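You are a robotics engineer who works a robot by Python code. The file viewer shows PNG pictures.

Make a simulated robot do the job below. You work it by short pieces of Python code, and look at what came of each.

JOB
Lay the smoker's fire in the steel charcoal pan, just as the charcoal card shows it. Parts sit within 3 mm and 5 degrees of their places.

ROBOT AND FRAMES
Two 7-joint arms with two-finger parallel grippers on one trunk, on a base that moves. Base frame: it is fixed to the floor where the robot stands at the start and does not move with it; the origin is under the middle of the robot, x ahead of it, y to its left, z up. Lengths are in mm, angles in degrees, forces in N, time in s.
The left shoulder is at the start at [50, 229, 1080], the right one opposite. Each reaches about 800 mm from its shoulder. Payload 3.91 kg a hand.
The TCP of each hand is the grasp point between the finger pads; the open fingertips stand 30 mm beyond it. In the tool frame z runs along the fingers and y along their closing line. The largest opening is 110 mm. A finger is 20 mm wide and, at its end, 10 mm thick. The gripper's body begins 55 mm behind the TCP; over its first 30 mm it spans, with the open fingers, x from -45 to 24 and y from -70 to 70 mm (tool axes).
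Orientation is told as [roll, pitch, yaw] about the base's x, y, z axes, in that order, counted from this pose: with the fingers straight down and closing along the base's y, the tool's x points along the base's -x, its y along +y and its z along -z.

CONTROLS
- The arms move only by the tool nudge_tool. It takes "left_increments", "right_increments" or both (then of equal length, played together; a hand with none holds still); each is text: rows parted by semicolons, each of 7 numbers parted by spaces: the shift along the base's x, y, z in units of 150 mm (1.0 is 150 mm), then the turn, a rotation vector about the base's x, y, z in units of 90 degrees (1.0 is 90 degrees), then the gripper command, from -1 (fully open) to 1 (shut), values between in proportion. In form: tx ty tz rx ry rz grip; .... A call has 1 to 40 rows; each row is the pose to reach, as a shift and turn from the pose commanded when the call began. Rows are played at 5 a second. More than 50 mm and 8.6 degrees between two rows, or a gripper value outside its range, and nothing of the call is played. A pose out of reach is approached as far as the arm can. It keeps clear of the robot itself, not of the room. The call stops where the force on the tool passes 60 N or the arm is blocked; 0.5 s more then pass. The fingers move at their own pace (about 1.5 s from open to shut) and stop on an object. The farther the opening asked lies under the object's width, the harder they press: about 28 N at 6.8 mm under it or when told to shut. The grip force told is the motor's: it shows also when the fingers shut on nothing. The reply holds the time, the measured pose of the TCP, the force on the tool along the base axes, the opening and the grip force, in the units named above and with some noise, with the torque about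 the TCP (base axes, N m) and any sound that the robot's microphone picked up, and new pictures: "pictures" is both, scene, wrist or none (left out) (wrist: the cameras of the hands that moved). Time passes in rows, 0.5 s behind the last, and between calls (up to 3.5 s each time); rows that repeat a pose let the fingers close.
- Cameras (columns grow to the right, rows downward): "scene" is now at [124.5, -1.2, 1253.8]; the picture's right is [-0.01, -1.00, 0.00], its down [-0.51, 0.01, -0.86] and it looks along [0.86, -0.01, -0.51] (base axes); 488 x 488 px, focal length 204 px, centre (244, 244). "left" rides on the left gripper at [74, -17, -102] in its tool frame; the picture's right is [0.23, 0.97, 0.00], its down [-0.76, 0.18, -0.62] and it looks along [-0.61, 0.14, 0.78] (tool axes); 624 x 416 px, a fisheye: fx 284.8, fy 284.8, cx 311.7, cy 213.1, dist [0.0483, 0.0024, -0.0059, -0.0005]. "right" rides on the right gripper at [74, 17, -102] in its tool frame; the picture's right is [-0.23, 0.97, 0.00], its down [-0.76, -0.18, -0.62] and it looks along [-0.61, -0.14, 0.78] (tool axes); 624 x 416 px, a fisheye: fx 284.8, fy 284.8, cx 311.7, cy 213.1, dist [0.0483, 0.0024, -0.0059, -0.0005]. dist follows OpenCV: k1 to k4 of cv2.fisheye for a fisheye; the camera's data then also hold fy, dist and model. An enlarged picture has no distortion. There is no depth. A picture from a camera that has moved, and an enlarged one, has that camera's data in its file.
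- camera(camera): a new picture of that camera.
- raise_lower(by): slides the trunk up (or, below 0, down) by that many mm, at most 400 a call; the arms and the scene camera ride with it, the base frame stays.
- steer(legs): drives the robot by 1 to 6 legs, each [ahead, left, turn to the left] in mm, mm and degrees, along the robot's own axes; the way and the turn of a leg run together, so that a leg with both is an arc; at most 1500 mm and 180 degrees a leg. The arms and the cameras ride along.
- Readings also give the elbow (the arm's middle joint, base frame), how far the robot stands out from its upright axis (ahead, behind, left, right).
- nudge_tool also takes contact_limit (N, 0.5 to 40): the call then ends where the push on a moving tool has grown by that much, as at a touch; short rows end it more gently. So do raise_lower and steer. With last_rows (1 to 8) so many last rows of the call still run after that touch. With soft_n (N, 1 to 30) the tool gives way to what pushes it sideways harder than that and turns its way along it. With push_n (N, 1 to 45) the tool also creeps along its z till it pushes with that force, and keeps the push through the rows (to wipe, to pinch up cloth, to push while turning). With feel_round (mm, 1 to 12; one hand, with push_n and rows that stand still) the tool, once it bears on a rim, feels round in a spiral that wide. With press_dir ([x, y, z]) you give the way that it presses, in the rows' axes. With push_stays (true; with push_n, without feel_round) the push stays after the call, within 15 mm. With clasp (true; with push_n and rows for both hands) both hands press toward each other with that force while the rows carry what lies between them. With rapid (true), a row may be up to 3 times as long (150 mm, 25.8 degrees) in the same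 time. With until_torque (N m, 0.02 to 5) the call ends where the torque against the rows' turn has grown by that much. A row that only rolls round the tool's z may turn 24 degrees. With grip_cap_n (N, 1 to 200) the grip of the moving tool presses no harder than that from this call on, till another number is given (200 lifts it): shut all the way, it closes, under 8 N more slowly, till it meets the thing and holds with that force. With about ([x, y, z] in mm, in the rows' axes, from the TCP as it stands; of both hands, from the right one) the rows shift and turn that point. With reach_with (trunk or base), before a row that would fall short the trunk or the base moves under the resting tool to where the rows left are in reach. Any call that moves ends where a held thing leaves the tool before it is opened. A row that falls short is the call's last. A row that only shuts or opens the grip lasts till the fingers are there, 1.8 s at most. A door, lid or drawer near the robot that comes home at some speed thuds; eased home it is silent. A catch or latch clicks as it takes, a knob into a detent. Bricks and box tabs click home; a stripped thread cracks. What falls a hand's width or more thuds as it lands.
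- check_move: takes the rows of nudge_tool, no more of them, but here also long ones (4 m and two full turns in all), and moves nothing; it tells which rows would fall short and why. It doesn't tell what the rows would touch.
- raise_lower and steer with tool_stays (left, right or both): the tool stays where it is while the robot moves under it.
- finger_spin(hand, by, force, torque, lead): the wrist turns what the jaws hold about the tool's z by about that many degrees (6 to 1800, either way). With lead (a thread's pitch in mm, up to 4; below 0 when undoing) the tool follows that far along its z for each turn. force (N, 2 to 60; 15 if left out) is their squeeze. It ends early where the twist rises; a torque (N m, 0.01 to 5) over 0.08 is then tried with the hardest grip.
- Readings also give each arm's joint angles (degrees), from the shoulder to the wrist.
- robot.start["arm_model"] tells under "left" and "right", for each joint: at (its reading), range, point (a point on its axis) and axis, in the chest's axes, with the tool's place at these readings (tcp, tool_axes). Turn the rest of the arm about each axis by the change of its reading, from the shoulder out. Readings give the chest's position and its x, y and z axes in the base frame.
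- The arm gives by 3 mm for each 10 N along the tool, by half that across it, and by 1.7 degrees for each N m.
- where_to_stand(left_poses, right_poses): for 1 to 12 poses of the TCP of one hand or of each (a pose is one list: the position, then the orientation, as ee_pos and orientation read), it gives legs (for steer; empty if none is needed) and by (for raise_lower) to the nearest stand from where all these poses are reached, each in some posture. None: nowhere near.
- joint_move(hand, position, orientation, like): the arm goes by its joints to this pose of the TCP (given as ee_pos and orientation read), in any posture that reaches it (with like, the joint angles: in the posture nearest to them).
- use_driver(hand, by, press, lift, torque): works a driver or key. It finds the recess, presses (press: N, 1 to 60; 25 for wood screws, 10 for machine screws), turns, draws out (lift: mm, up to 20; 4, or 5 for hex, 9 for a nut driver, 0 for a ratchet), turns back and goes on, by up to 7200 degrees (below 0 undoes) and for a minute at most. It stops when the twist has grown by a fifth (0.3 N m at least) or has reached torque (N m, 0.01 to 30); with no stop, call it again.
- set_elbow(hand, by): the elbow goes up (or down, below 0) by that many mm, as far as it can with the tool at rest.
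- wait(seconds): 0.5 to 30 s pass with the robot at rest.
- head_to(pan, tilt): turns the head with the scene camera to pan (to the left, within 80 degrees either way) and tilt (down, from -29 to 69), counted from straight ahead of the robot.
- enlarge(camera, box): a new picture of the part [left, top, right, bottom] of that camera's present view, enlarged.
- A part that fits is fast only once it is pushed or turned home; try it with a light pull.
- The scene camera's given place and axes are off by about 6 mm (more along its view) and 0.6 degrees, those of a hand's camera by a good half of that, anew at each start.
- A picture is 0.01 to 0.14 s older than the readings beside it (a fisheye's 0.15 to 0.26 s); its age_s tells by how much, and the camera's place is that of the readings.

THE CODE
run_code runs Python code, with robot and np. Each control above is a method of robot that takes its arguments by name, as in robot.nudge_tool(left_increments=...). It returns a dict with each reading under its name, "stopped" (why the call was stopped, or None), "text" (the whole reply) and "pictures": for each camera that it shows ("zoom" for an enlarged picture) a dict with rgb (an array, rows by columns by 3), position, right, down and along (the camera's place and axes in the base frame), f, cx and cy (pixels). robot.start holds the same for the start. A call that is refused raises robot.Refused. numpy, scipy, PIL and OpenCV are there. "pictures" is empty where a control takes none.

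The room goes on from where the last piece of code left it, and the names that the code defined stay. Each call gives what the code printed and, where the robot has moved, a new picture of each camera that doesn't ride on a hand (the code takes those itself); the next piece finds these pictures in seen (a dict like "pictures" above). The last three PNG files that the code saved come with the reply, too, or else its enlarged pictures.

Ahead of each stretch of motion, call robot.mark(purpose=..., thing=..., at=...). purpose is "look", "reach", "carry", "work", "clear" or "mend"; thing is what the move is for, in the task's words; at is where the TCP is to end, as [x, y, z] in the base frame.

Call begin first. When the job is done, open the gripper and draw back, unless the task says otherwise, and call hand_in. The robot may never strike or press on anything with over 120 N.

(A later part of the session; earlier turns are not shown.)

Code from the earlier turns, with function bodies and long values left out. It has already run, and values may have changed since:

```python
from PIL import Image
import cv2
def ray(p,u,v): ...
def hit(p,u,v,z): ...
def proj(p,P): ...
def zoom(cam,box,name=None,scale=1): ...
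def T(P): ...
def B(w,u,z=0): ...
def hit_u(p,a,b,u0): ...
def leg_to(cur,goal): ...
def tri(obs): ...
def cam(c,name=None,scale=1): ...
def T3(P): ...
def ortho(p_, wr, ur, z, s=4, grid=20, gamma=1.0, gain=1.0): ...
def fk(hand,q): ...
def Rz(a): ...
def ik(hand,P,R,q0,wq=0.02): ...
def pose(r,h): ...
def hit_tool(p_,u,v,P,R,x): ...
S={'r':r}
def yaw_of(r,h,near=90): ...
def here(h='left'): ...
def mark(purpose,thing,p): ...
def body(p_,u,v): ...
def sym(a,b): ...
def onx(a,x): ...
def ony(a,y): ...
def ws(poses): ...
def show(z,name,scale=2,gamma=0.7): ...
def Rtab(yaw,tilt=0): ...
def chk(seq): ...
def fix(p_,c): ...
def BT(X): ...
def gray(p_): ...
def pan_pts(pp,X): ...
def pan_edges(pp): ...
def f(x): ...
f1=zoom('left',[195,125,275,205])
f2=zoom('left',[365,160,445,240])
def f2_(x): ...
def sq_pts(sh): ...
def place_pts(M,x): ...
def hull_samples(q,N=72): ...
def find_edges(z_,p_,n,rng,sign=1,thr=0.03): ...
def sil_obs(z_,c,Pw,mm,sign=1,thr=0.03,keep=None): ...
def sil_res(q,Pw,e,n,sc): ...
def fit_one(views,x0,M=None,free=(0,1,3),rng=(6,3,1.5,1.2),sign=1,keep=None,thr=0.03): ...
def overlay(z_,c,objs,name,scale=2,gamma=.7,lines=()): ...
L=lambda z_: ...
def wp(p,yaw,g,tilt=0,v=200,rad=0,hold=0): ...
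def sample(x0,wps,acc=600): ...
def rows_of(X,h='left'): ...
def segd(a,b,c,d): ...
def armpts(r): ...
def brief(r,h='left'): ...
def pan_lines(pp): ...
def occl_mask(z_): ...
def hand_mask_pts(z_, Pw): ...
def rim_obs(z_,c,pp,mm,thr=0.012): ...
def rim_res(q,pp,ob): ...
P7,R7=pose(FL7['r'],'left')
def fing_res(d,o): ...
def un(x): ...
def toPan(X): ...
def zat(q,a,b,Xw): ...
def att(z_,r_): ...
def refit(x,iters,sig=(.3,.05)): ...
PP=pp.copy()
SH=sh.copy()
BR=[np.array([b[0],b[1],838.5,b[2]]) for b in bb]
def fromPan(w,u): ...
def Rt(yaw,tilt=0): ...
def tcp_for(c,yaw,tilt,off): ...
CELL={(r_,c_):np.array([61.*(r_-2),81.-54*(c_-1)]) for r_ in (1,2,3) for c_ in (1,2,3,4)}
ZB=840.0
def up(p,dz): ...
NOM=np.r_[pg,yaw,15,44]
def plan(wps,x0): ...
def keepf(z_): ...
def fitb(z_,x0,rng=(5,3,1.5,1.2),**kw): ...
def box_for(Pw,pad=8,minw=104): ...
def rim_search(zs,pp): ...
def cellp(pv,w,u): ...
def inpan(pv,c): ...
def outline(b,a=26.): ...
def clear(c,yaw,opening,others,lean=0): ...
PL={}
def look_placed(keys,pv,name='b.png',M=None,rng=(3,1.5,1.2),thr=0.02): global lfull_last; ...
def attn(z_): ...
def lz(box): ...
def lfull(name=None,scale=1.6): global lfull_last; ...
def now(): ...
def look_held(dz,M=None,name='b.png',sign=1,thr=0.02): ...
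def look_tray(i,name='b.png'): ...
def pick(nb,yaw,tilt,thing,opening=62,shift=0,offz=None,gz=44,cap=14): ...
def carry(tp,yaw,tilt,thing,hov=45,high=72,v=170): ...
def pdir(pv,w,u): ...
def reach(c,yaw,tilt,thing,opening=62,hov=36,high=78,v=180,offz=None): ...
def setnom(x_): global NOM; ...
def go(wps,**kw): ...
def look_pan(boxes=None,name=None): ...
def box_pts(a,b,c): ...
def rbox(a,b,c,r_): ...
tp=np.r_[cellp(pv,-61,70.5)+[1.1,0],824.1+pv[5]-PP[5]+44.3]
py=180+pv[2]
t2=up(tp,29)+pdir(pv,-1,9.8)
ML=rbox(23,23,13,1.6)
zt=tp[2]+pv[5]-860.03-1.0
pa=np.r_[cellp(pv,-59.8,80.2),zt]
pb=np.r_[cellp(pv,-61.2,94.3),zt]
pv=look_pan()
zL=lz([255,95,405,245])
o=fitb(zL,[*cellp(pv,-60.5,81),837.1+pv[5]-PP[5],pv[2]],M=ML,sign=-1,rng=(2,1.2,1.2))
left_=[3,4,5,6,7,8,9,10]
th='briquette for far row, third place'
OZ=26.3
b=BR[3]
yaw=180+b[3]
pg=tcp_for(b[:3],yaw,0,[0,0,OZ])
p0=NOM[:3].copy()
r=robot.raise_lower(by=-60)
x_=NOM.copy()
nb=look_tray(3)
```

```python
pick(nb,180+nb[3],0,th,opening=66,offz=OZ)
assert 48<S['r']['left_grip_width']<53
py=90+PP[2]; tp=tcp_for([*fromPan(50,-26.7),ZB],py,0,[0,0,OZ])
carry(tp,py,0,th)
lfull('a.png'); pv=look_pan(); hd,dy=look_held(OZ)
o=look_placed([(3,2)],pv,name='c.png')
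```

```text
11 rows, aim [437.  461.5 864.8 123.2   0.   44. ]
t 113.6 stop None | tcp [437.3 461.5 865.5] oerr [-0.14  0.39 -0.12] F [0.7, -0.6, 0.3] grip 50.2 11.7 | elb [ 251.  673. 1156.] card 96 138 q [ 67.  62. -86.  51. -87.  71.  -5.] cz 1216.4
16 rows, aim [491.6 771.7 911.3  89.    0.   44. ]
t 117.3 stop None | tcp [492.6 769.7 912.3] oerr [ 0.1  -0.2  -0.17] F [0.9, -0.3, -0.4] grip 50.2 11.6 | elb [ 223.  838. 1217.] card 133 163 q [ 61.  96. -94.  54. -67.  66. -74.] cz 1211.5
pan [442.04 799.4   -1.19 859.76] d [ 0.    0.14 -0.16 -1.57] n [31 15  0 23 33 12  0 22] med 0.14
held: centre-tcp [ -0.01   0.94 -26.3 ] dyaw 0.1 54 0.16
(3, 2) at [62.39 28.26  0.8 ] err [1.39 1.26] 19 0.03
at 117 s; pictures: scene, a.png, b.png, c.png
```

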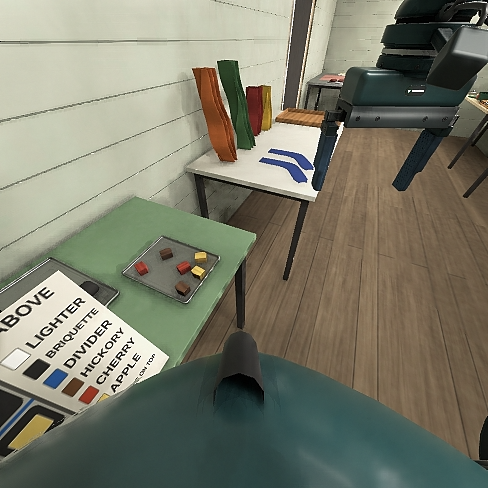

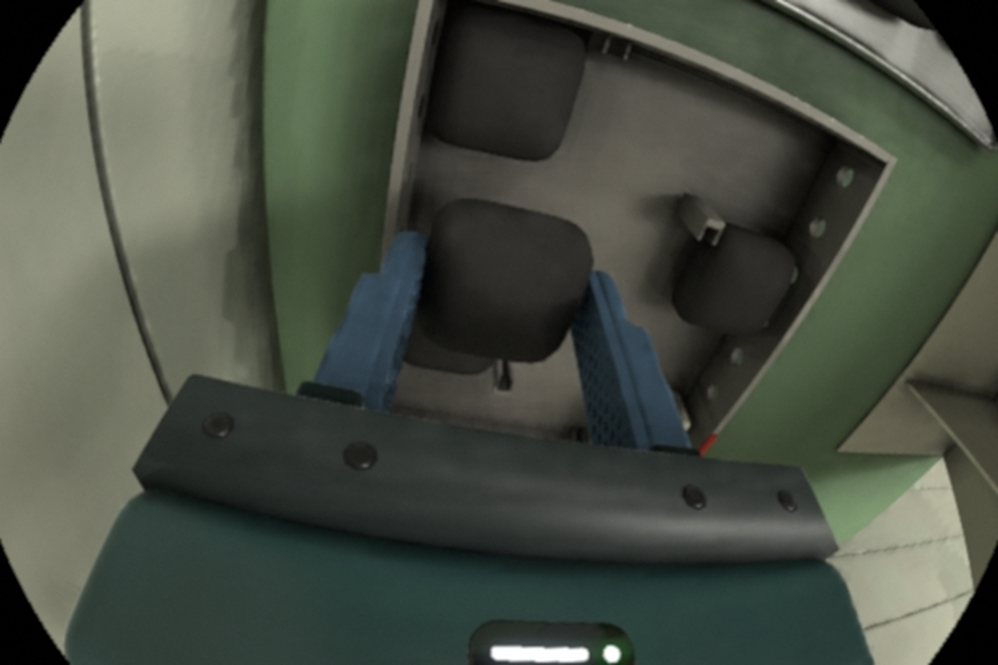

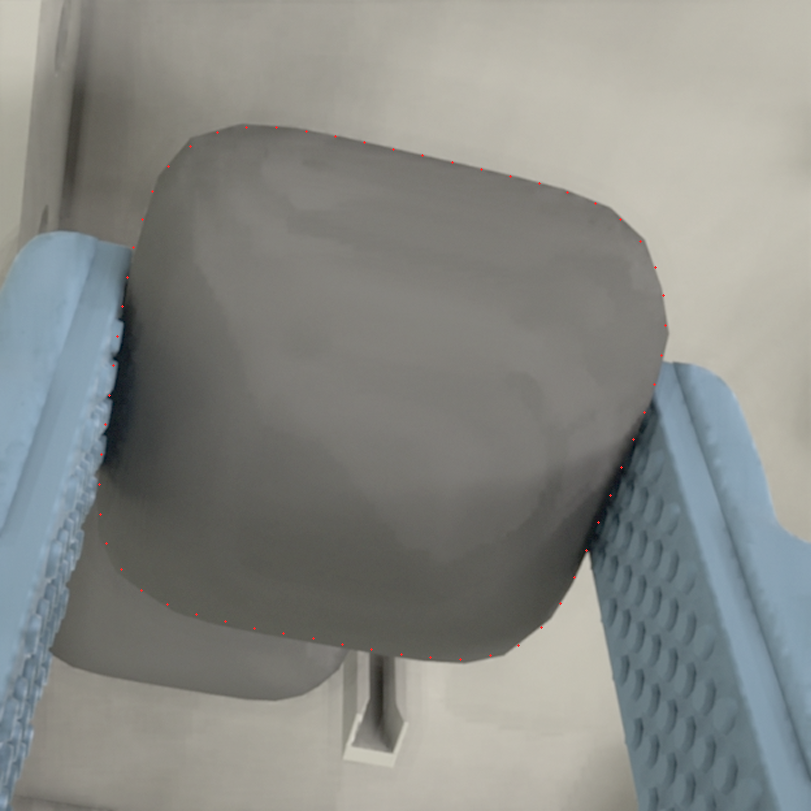

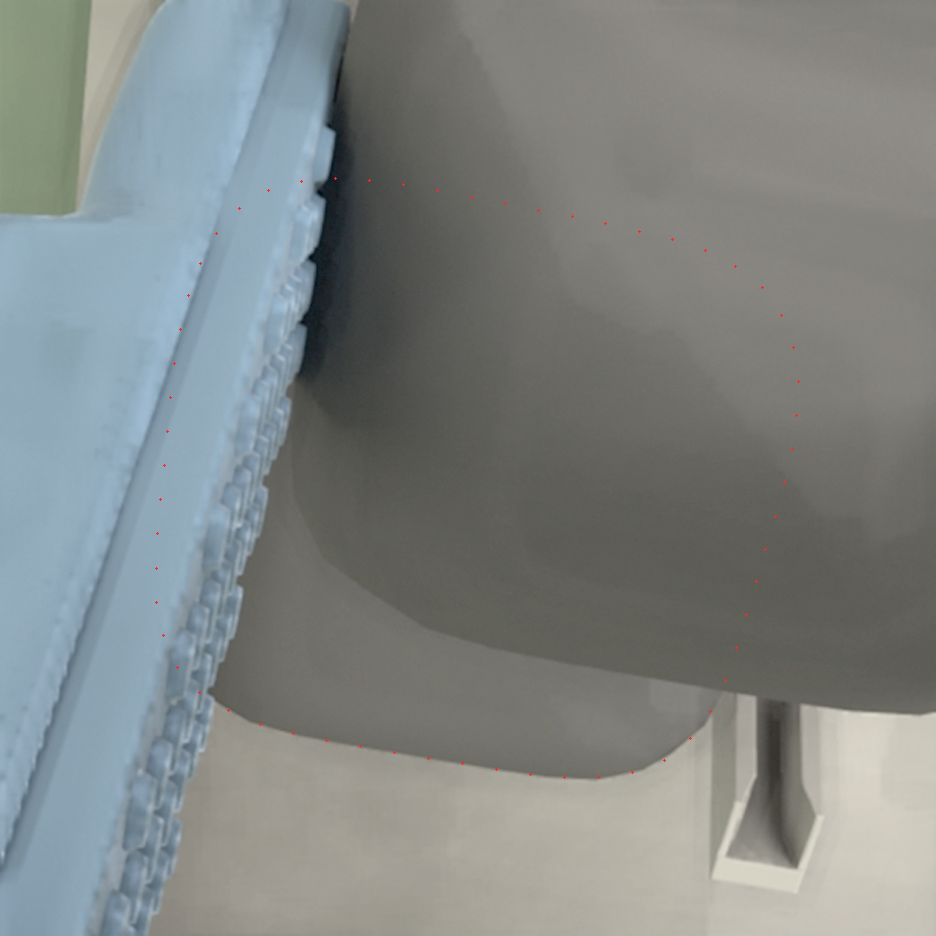

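```python
def set_short(pv,hd,w,u,sg,thing,dzc=0.4,op=76):
    tp=np.r_[cellp(pv,w,u),ZB+pv[5]-PP[5]+dzc]-hd; py=90+pv[2]
    mark('carry',thing,tp)
    t2=np.r_[cellp(pv,w+sg*(op/2-29),u),tp[2]+29]
    go([wp(up(tp,37),py,44,0,v=25,rad=4),wp(tp,py,44,0,v=25,hold=1),wp(tp,py,54.5,0,hold=1),wp(up(tp,29),py,54.5,0,v=25),wp(t2,py,op,0,v=25,hold=1)],contact_limit=6)
def push_home(pv,c,w,u,sg,thing,op=76):
    py=90+pv[2]; zt=ZB+pv[5]-PP[5]+25.0; op_=S['r']['left_grip_width']
    pa=np.r_[cellp(pv,inpan(pv,NOM)[0],c[1]),zt]; pb=np.r_[cellp(pv,w+sg*(op_/2-25.6),u),zt]
    mark('work',thing,pb)
    go([wp(pa,py,op,0,v=25,rad=2),wp(pb,py,op,0,v=20,hold=1),wp(pb+pdir(pv,-3*sg,0),py,op,0,v=25,rad=2),wp(up(pb,33)+pdir(pv,-4*sg,0),py,op,0,v=25)],contact_limit=4)
set_short(pv,hd,50,-26.6,1,th)
lfull('a.png'); pv=look_pan(); PL[3,3]=np.array([50,-26.6,0.]); o=look_placed([(3,3)],pv)
```

```text
22 rows, aim [500.5 771.6 894.1  88.8   0.   76. ]
t 122.0 stop None | tcp [500.3 771.  895.1] oerr [-0.2   0.1  -0.21] F [0.3, 0.3, 0.2] grip 75.8 0.1 | elb [ 232.  820. 1205.] card 125 158 q [ 58.  92. -95.  47. -62.  65. -78.] cz 1211.5
pan [442.52 799.12  -0.92 860.83] d [ 0.48 -0.14  0.11 -0.5 ] n [35 20  0 18 38 20  0 18] med 0.22
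(3, 3) at [ 49.74 -27.59   0.24] err [-11.26  -0.59] 60 0.11
at 122 s; pictures: scene, a.png, b.png
```

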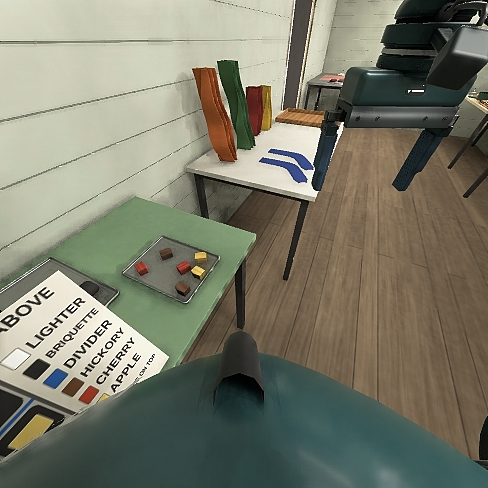

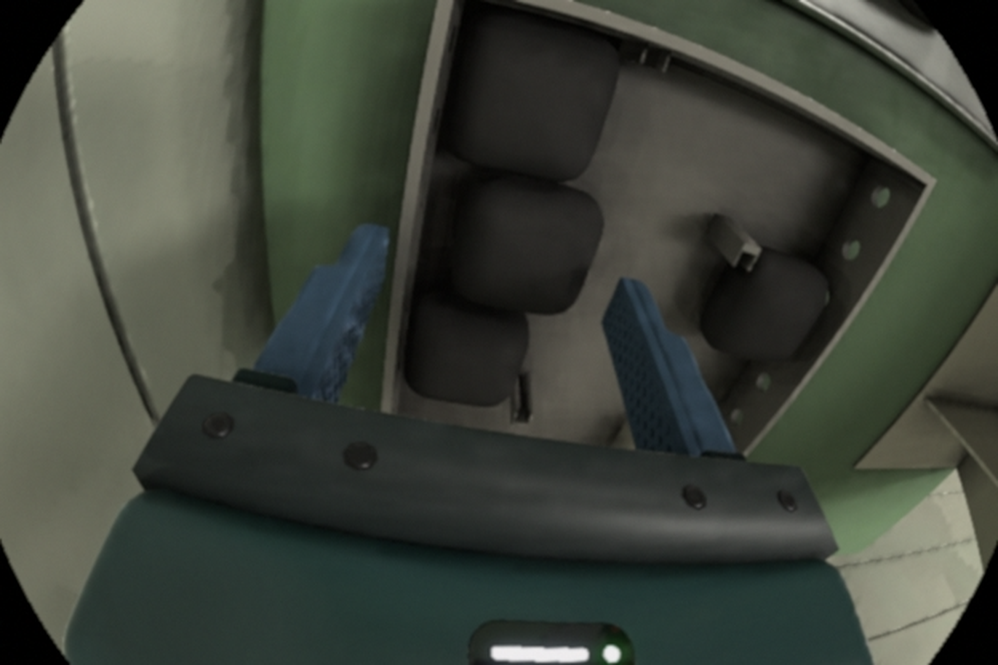

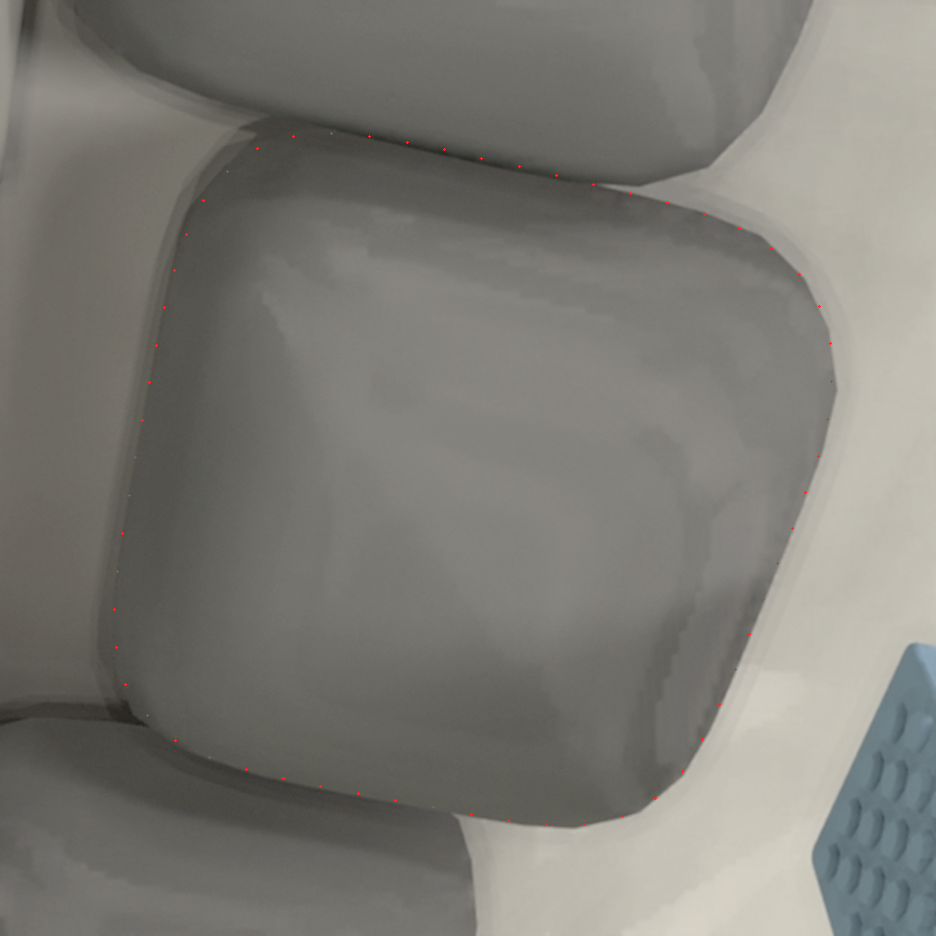

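```python
push_home(pv,o[3,3],62.5,-27.0,1,th)
lfull('a.png'); pv=look_pan(); PL[3,3]=np.array([62.5,-27.2,0.]); o=look_placed([(3,4),(3,2),(3,3)],pv); PL[3,3]=o[3,3]
```

```text
19 rows, aim [512.9 771.  897.5  89.1   0.   76. ]
t 126.2 stop None | tcp [513.7 770.8 899.5] oerr [-0.2   0.2   0.02] F [-0.9, 0.1, 0.9] grip 75.8 0.0 | elb [ 232.  806. 1193.] card 117 149 q [ 59.  89. -94.  40. -62.  67. -80.] cz 1211.5
pan [441.61 798.5   -1.16 860.93] d [-0.43 -0.75 -0.12 -0.4 ] n [47 19  0 22 49 21  0 22] med 0.17
(3, 4) at [ 63.34 -81.75  -2.54] err [ 2.34 -0.75] 49 0.36
(3, 2) at [63.24 29.06 -5.3 ] err [2.24 2.06] 44 0.35
(3, 3) at [ 63.51 -27.04   5.49] err [ 2.51 -0.04] 57 0.22
at 126 s; pictures: scene, a.png, b.png
```

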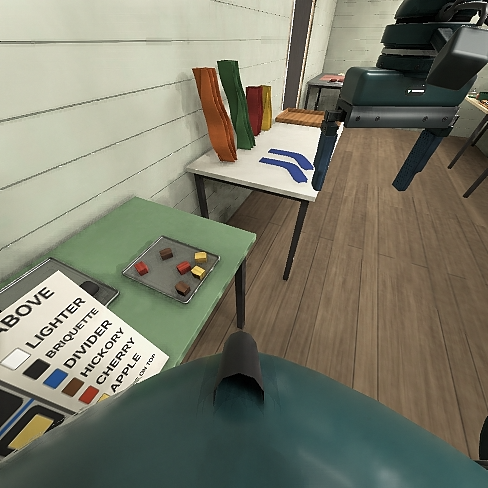

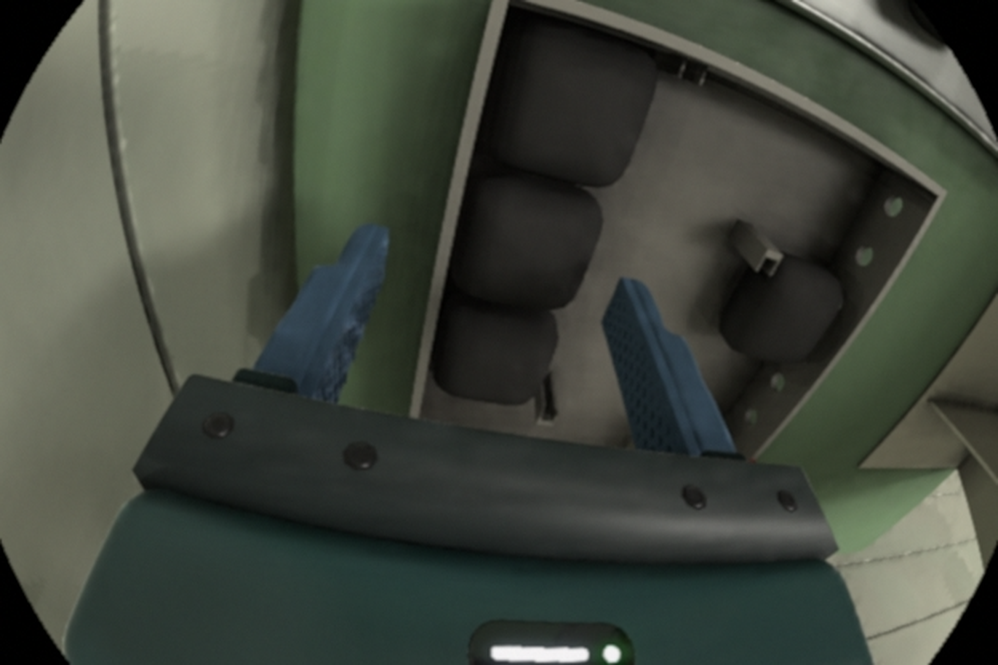

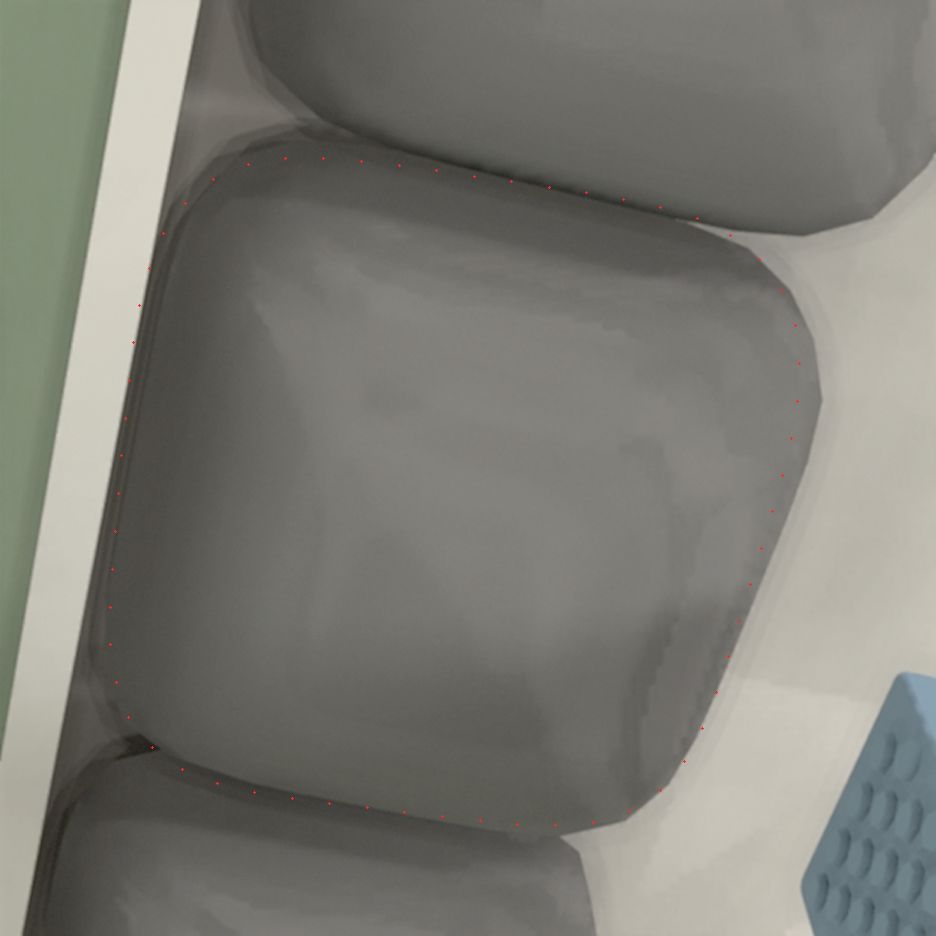

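```python
def model_of(k): return ML if k==(1,1) else sq_pts(SH)
def pose_of(k,pv): return np.r_[cellp(pv,*PL[k][:2]),(837.1 if k==(1,1) else ZB)+pv[5]-PP[5],pv[2]+PL[k][2]]
EXTRA=[]   # further things (pan-frame point sets) that hide outlines
def mask_for(z_,pv,k,grow=2.2):
    q=fix(z_,'left'); sc=q['f']/((B(*pose_of(k,pv)[:3])-q['position'])@q['along']); m=np.zeros(z_['rgb'].shape[:2],np.uint8)
    def fill(Pw):
        Pw=Pw[(Pw-q['position'])@q['along']>15]
        if len(Pw)>2: cv2.fillConvexPoly(m,cv2.convexHull(np.clip(proj(q,Pw),-2e4,2e4).astype(np.int32)),1)
    for j in PL:
        if j!=k: fill(place_pts(model_of(j),pose_of(j,pv)))
    dz=pv[5]-PP[5]
    for w0,w1,u0,u1 in ((90,99,-113,113),(-99,-90,-113,113),(-94,94,109,118),(-94,94,-118,-109)):
        fill(pan_pts(pv,[[w,u,pv[5]] for w in np.linspace(w0,w1,12) for u in np.linspace(u0,u1,12)]))
    for w,u0,u1 in ((30.5,46.8,56.2),(-30.5,-56.2,-46.8),(30.5,-109,-102),(-30.5,102,109)):
        fill(pan_pts(pv,[[w+a,u,z+dz] for a in(-4,4) for u in(u0,u1) for z in(842,853)]))
    for E in EXTRA: fill(pan_pts(pv,E+[0,0,dz]))
    g_=int(grow*sc)*2+1; m=cv2.dilate(m,np.ones((g_,g_),np.uint8)); return m|occl_mask(z_)
def look_placed(keys,pv,name='b.png',rng=(2,1.2,1.0),thr=0.015):
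    lfull(); out={}; ims=[]
    for k in keys:
        M=model_of(k); x0=pose_of(k,pv); z_=lz(box_for(place_pts(M,x0),12)); om=mask_for(z_,pv,k)
        def kp(p_,n): return om[np.clip(p_[:,1].astype(int),0,623),np.clip(p_[:,0].astype(int),0,623)]==0
        try: o=fit_one([(z_,'left')],x0,M=M,rng=rng,keep=kp,thr=thr,sign=-1 if k==(1,1) else 1)
        except Exception as e: print(k,'no fit'); continue
        c=inpan(pv,o[0]); out[k]=np.r_[c,o[0][3]-pv[2]]
        print(k,'at',out[k],'err',c-CELL[k],o[1],round(o[2],2))
        overlay(z_,'left',[place_pts(M,o[0])],'/tmp/t.png',1.3,.5); ims.append(np.array(Image.open('/tmp/t.png')))
    if name and ims:
        if len(ims)>2:
            ims+=[np.zeros_like(ims[0])]*(len(ims)%2); im=np.vstack([np.hstack(ims[i:i+2]) for i in range(0,len(ims),2)])
        else: im=np.hstack(ims)
        Image.fromarray(im).save(name)
    return out
PL[3,3]=np.array([62.5,-27.2,0.]); o=look_placed([(3,4),(3,2),(3,3)],pv)
```

```text
(3, 4) at [ 62.38 -81.22   0.31] err [ 1.38 -0.22] 36 0.09
(3, 2) at [62.12 29.42 -0.27] err [1.12 2.42] 35 0.08
(3, 3) at [ 62.85 -27.26   0.16] err [ 1.85 -0.26] 24 0.07
at 126 s; pictures: t.png, b.png
```

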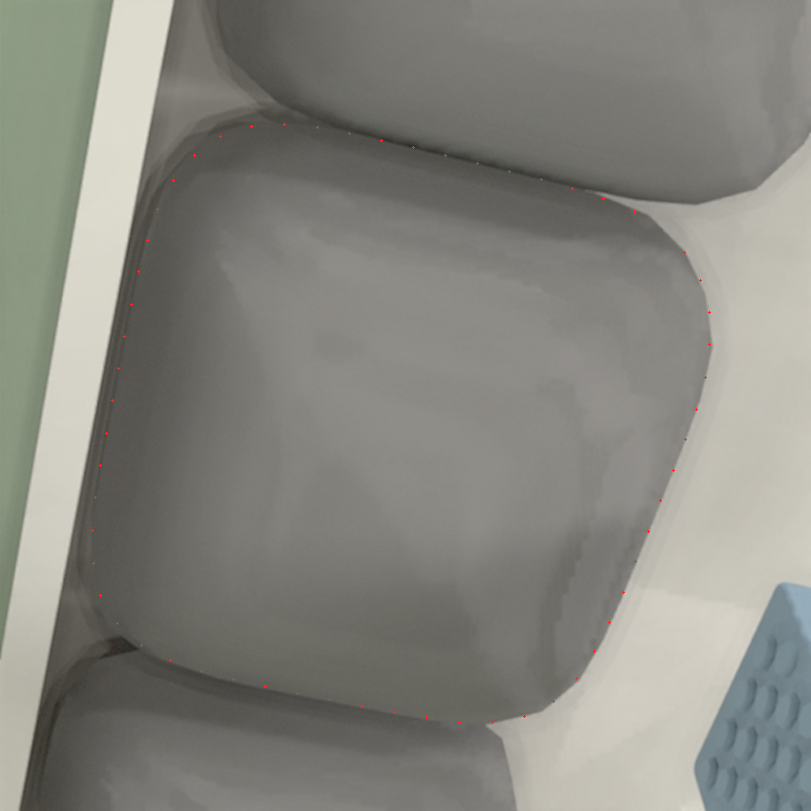

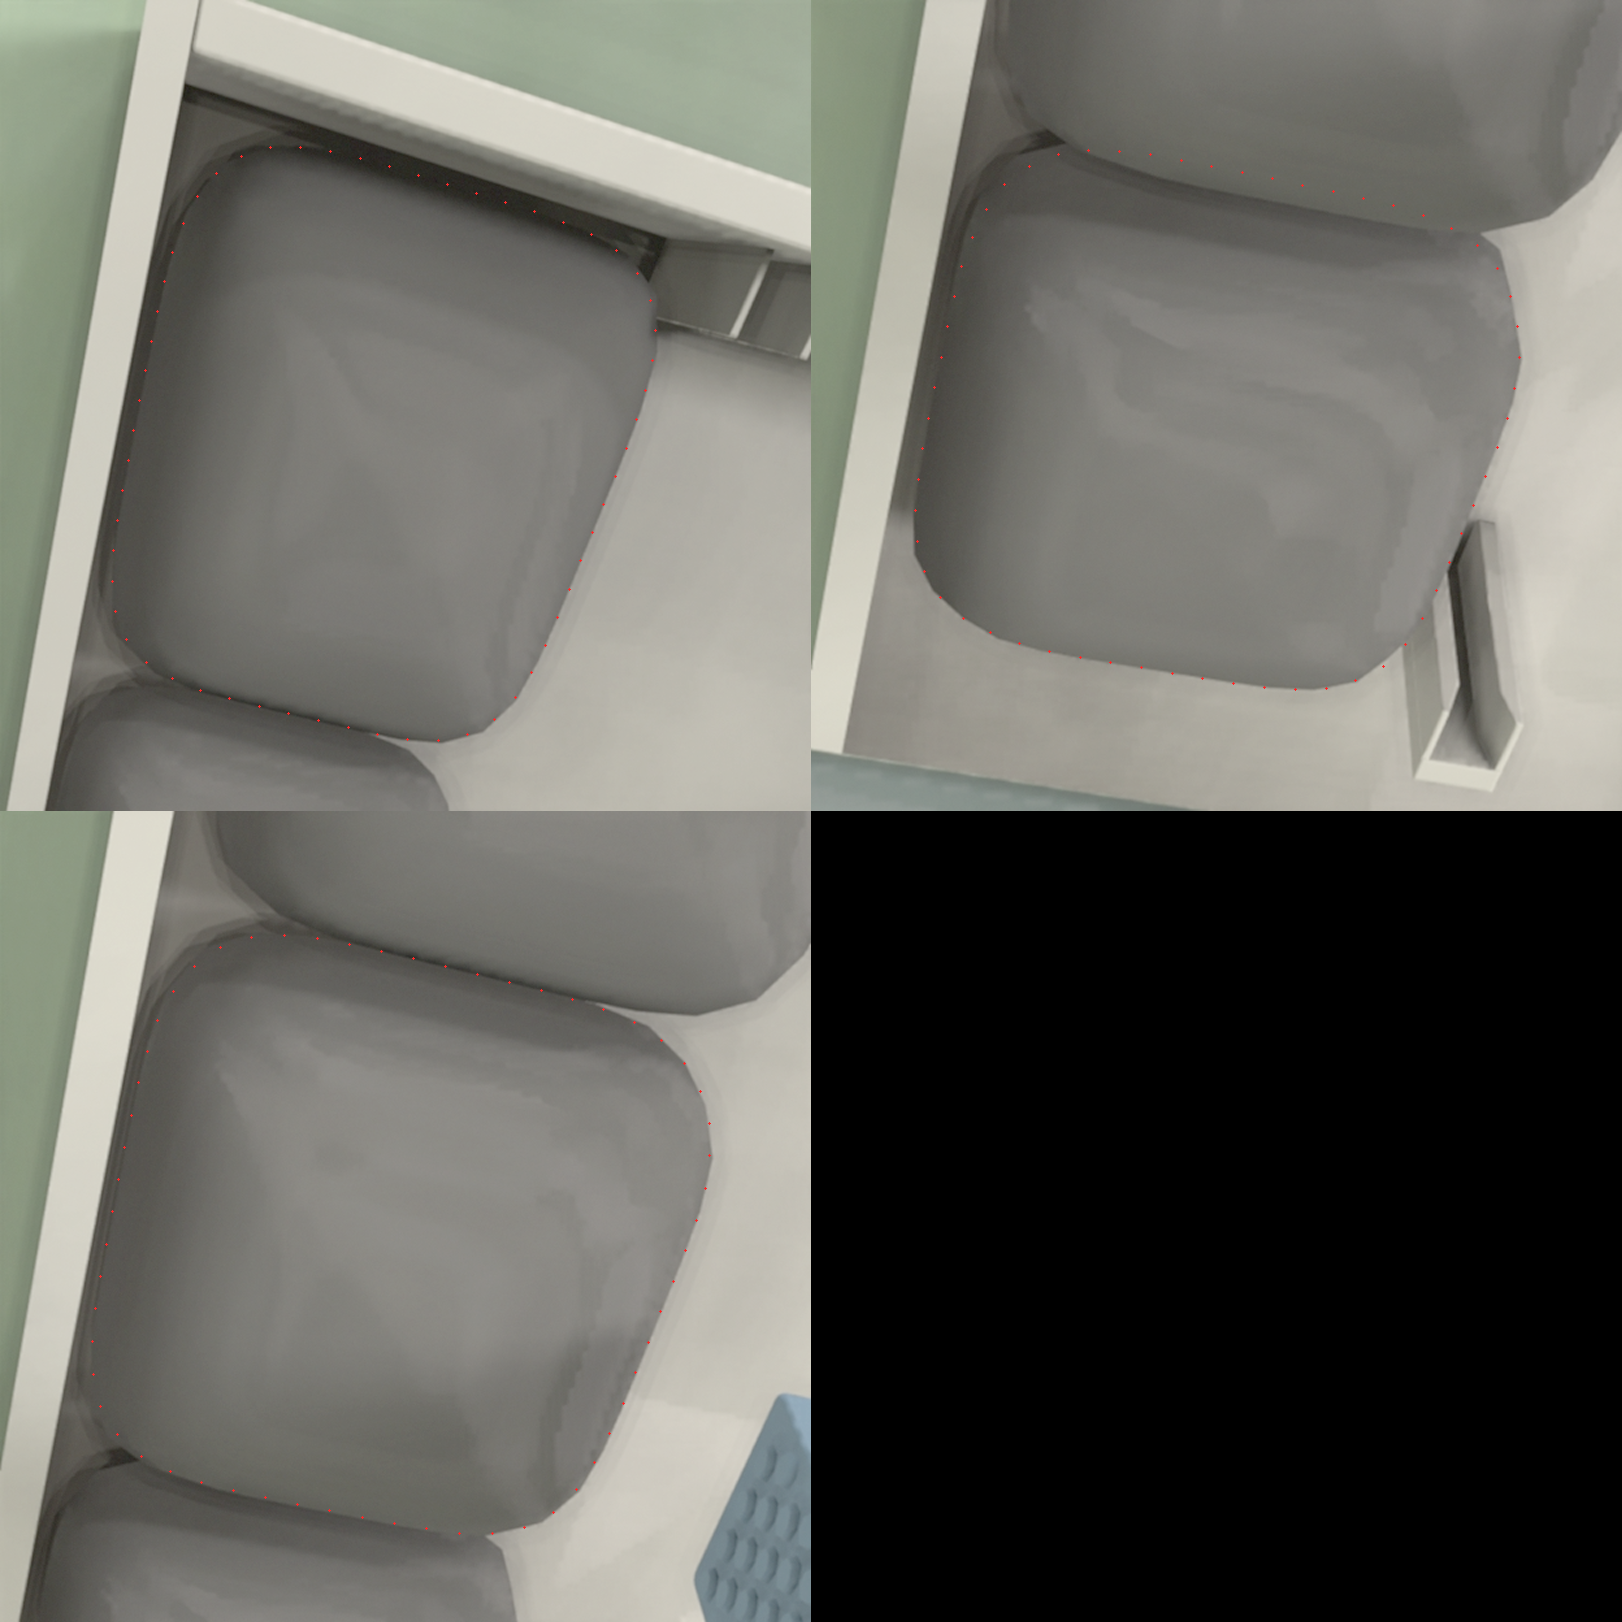

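```python
PL[3,3]=o[3,3]
import os; 
def overlay(z_,c,objs,name,scale=2,gamma=.7,lines=()):
    im=np.clip(255*(z_['rgb']/255.)**gamma,0,255).astype(np.uint8); im=cv2.resize(im,None,fx=scale,fy=scale,interpolation=cv2.INTER_CUBIC); q=fix(z_,c)
    for Pw in objs:
        p_,n=hull_samples(proj(q,Pw),60)
        for a in p_: cv2.circle(im,(int(a[0]*scale),int(a[1]*scale)),1,(255,40,40),-1)
    for Pw in lines:
        for a in proj(q,Pw): cv2.circle(im,(int(a[0]*scale),int(a[1]*scale)),1,(255,255,0),-1)
    if name: Image.fromarray(im).save(name)
    return im
def look_placed(keys,pv,name='b.png',rng=(2,1.2,1.0),thr=0.015):
    lfull(); out={}; ims=[]
    for k in keys:
        M=model_of(k); x0=pose_of(k,pv); z_=lz(box_for(place_pts(M,x0),12)); om=mask_for(z_,pv,k)
        def kp(p_,n): return om[np.clip(p_[:,1].astype(int),0,623),np.clip(p_[:,0].astype(int),0,623)]==0
        try: o=fit_one([(z_,'left')],x0,M=M,rng=rng,keep=kp,thr=thr,sign=-1 if k==(1,1) else 1)
        except Exception as e: print(k,'no fit'); continue
        c=inpan(pv,o[0]); out[k]=np.r_[c,o[0][3]-pv[2]]
        print(k,'at',out[k],'err',c-CELL[k],o[1],round(o[2],2))
        ims.append(overlay(z_,'left',[place_pts(M,o[0])],None,1.2,.5))
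    if name and ims:
        if len(ims)>2:
            ims+=[np.zeros_like(ims[0])]*(len(ims)%2); im=np.vstack([np.hstack(ims[i:i+2]) for i in range(0,len(ims),2)])
        else: im=np.hstack(ims)
        Image.fromarray(im).save(name)
    return out
th='briquette for far row, first place'
reach(BR[5],90+BR[5][3],0,th,opening=66,offz=OZ)
nb=look_tray(5,name='c.png')
assert np.linalg.norm((nb-BR[5])[:2])<4
pick(nb,90+nb[3],0,th,opening=66,offz=OZ)
assert 48<S['r']['left_grip_width']<53
py=90+PP[2]; tp=tcp_for([*fromPan(51,82),ZB],py,0,[0,0,OZ])
carry(tp,py,0,th)
lfull('a.png'); pv=look_pan(); hd,dy=look_held(OZ)
```

```text
10 rows, aim [459.7 614.4 900.8  76.1   0.   66. ]
t 128.7 stop None | tcp [460.8 613.3 901.1] oerr [-0.07  0.12 -0.37] F [-0.3, 0.4, -0.3] grip 66.5 0.0 | elb [ 239.  795. 1193.] card 117 154 q [ 61.  86. -83.  66. -82.  70. -61.] cz 1211.5
tray 5 [459.05 615.39 838.5  -13.81] d [-0.63  0.99  0.    0.11] 72 0.09
11 rows, aim [459.  615.4 864.8  76.2   0.   44. ]
t 131.8 stop None | tcp [459.8 615.  864.7] oerr [-0.07  0.12 -0.39] F [-0.2, -0.7, -0.4] grip 50.6 13.6 | elb [ 244.  779. 1182.] card 111 150 q [ 57.  83. -85.  62. -80.  64. -63.] cz 1211.5
14 rows, aim [494.5 880.3 911.3  89.    0.   44. ]
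t 135.0 stop None | tcp [494.6 879.9 912.1] oerr [-0.1   0.1  -0.57] F [0.4, 0.7, 0.2] grip 50.5 13.7 | elb [ 218.  847. 1213.] card 130 157 q [  63.   97. -111.   38.  -48.   66.  -96.] cz 1211.2
pan [443.64 797.65  -0.65 859.25] d [ 1.6  -1.6   0.38 -2.08] n [ 0 13 10  2  0 12 10  6] med 0.11
held: centre-tcp [ -0.05  -0.18 -26.3 ] dyaw -0.6 53 0.29
at 135 s; pictures: scene, c.png, a.png, b.png
```

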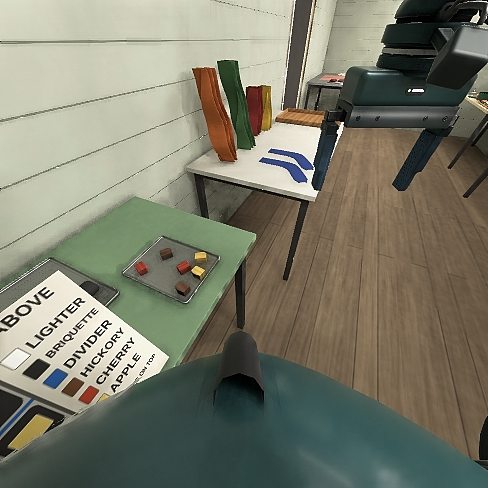

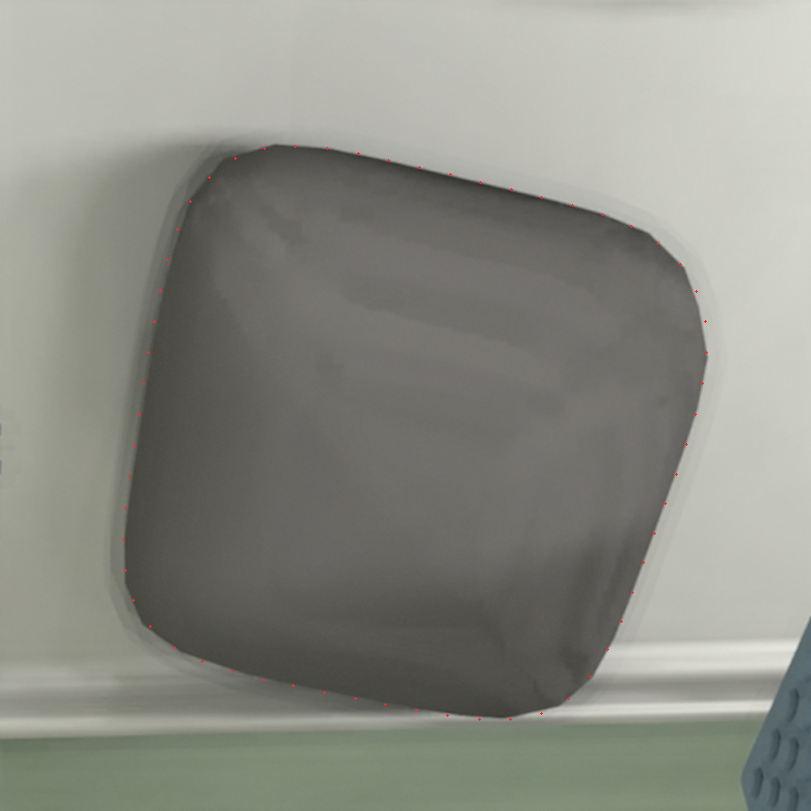

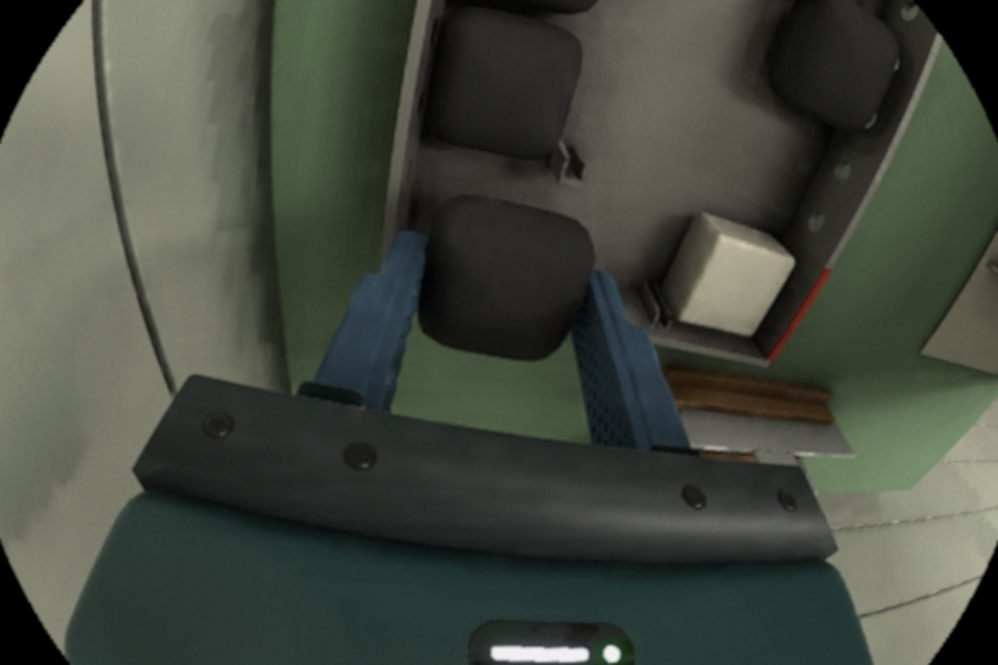

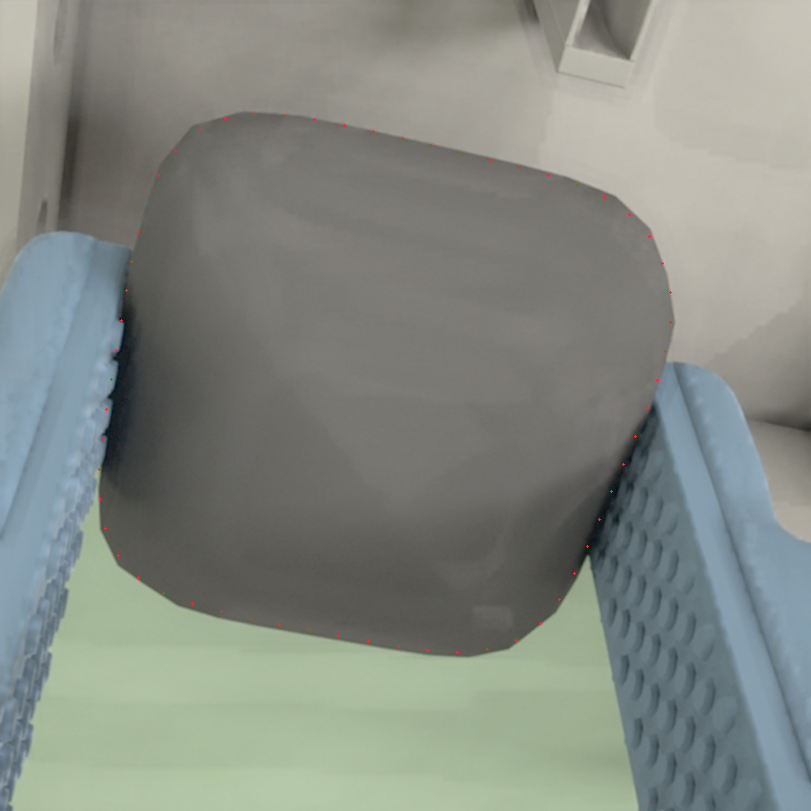

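```python
zh=lz([245,105,395,255]); q=fix(zh,'left')
for zz in (851,852.4): print(zz,toPan(T3(hit(q,559/1.3,71/1.3,zz))),toPan(T3(hit(q,626/1.3,85/1.3,zz))))
pv=look_pan(boxes=[[200,0,350,150],[385,140,515,270],[470,10,600,140],[450,100,580,230]])
o=fitb(zh,[*NOM[:2],NOM[2]-26,NOM[3]],free=(0,1,2,3),rng=(2,1.2,1.2)); print(o[0]-NOM[:4],o[1:])
zp=lz([300,55,404,159]); show(zp,'a.png',1.5,.6)
z2=lz([385,140,515,270]); overlay(z2,'left',[],'b.png',1.5,lines=pan_lines(pv))
o=look_placed([(3,2)],pv,name='c.png')
```

```text
851 [ 35.95  55.71 851.  ] [ 28.24  55.47 851.  ]
852.4 [ 36.24  55.29 852.4 ] [ 28.6   55.05 852.4 ]
pan [443.6  797.59  -0.7  859.22] d [ 1.56 -1.67  0.33 -2.11] n [ 0 10 11  2  0 10 12 12] med 0.11
[  0.13  -0.91 -24.77  -0.15] (52, np.float64(0.07057431708173667))
(3, 2) at [62.75 28.61  0.1 ] err [1.75 1.61] 59 0.13
at 135 s; pictures: a.png, b.png, c.png
```

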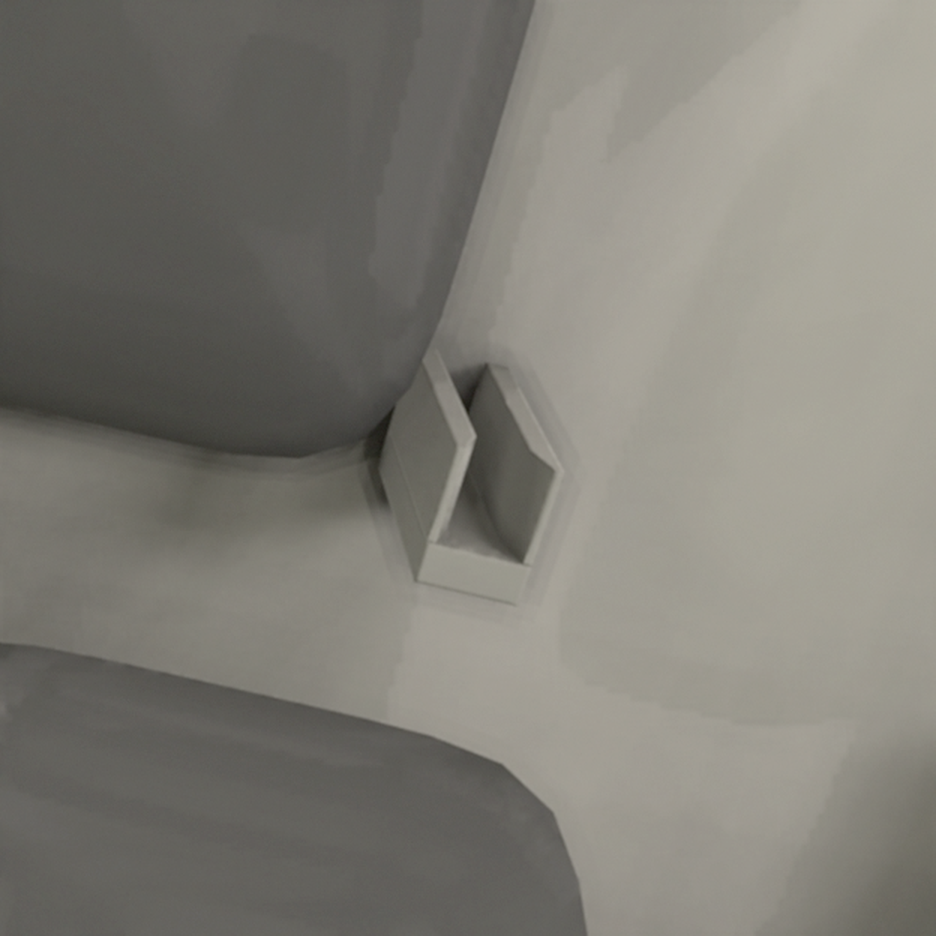

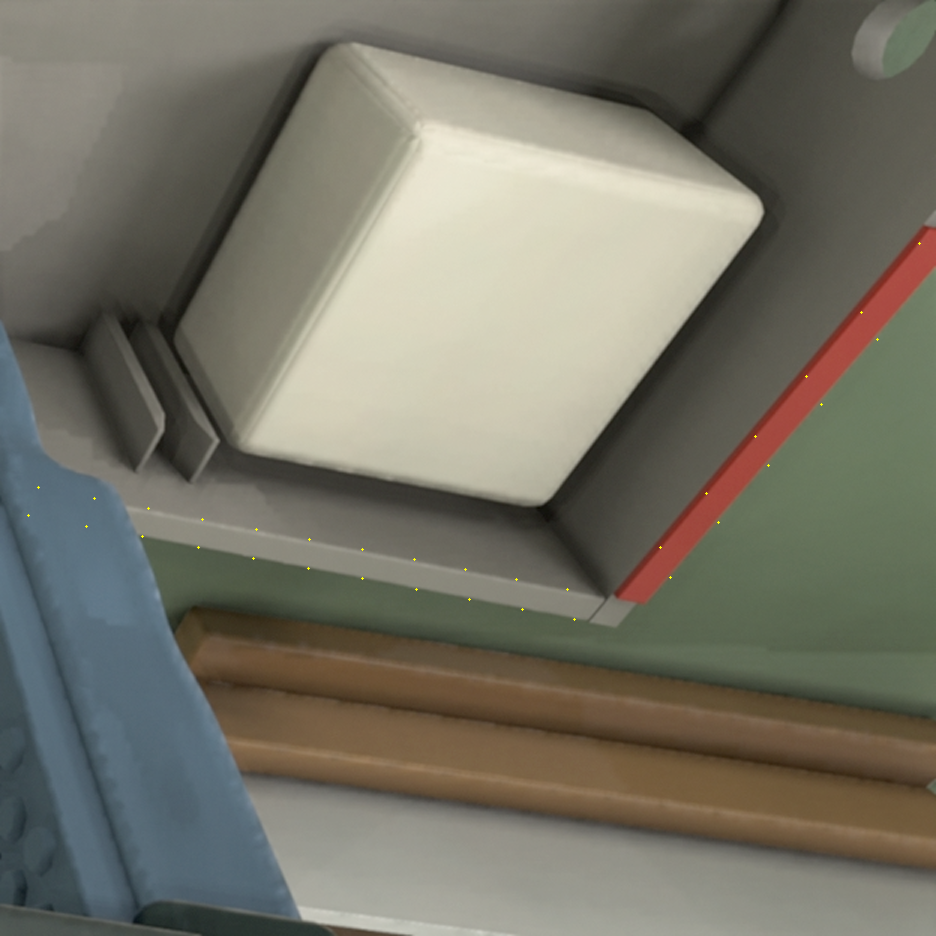

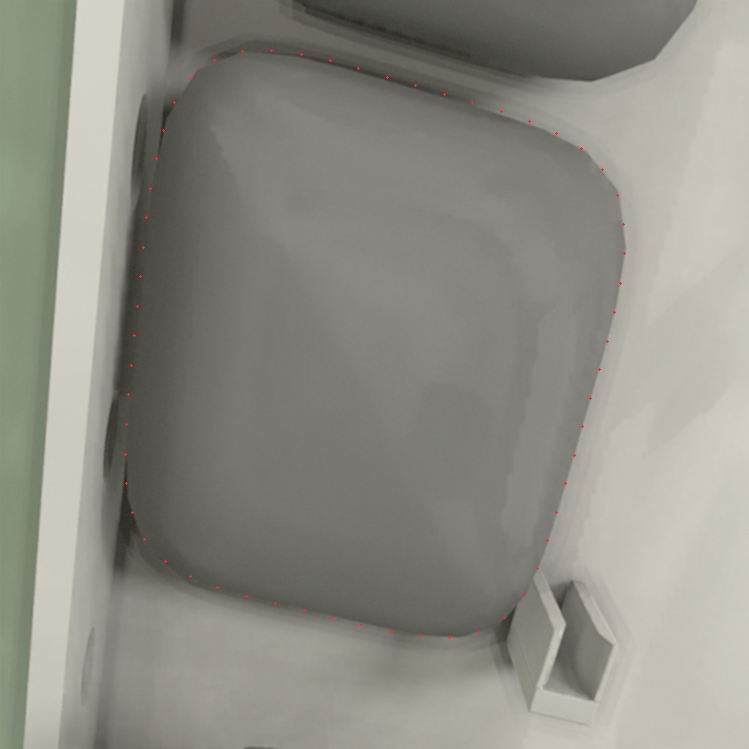

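```python
pv=PP.copy(); pv[[0,1,2,5]]+=[1.45,-0.8,0.25,-1.4]; hd=np.array([0.1,-0.6,-25.4])
tp=np.r_[cellp(pv,51.2,82.1),ZB+pv[5]-PP[5]+0.6]-hd; py=90+pv[2]
mark('carry',th,tp)
go([wp(up(tp,37),py,44,0,v=25,rad=4),wp(up(tp,20),py,44,0,v=25,rad=4),wp(tp,py,44,0,v=18,hold=1),wp(tp,py,54.5,0,hold=1),wp(up(tp,29),py,54.5,0,v=25)],contact_limit=5)
lfull('a.png'); pv2=look_pan(boxes=[[200,0,350,150],[385,140,515,290],[470,10,600,140],[450,100,580,230]]); PL[3,1]=np.array([51.2,82.1,0.]); o=look_placed([(3,2),(3,1)],pv2)
```

```text
20 rows, aim [495.7 880.4 893.6  89.2   0.   54.5]
t 139.6 stop None | tcp [495.  879.  893.2] oerr [-0.1   0.1  -0.22] F [0.8, -0.1, -0.7] grip 54.3 0.0 | elb [ 222.  830. 1202.] card 123 150 q [  61.   93. -118.   34.  -38.   64.  -99.] cz 1211.2
pan [443.56 799.03  -0.84 862.89] d [ 1.52 -0.22  0.19  1.56] n [ 0  9 13 15  0  9 13 17] med 0.07
(3, 2) at [62.38 27.78 -0.29] err [1.38 0.78] 46 0.17
(3, 1) at [52.23 83.18  1.54] err [-8.77  2.18] 49 0.12
at 140 s; pictures: scene, a.png, b.png
```

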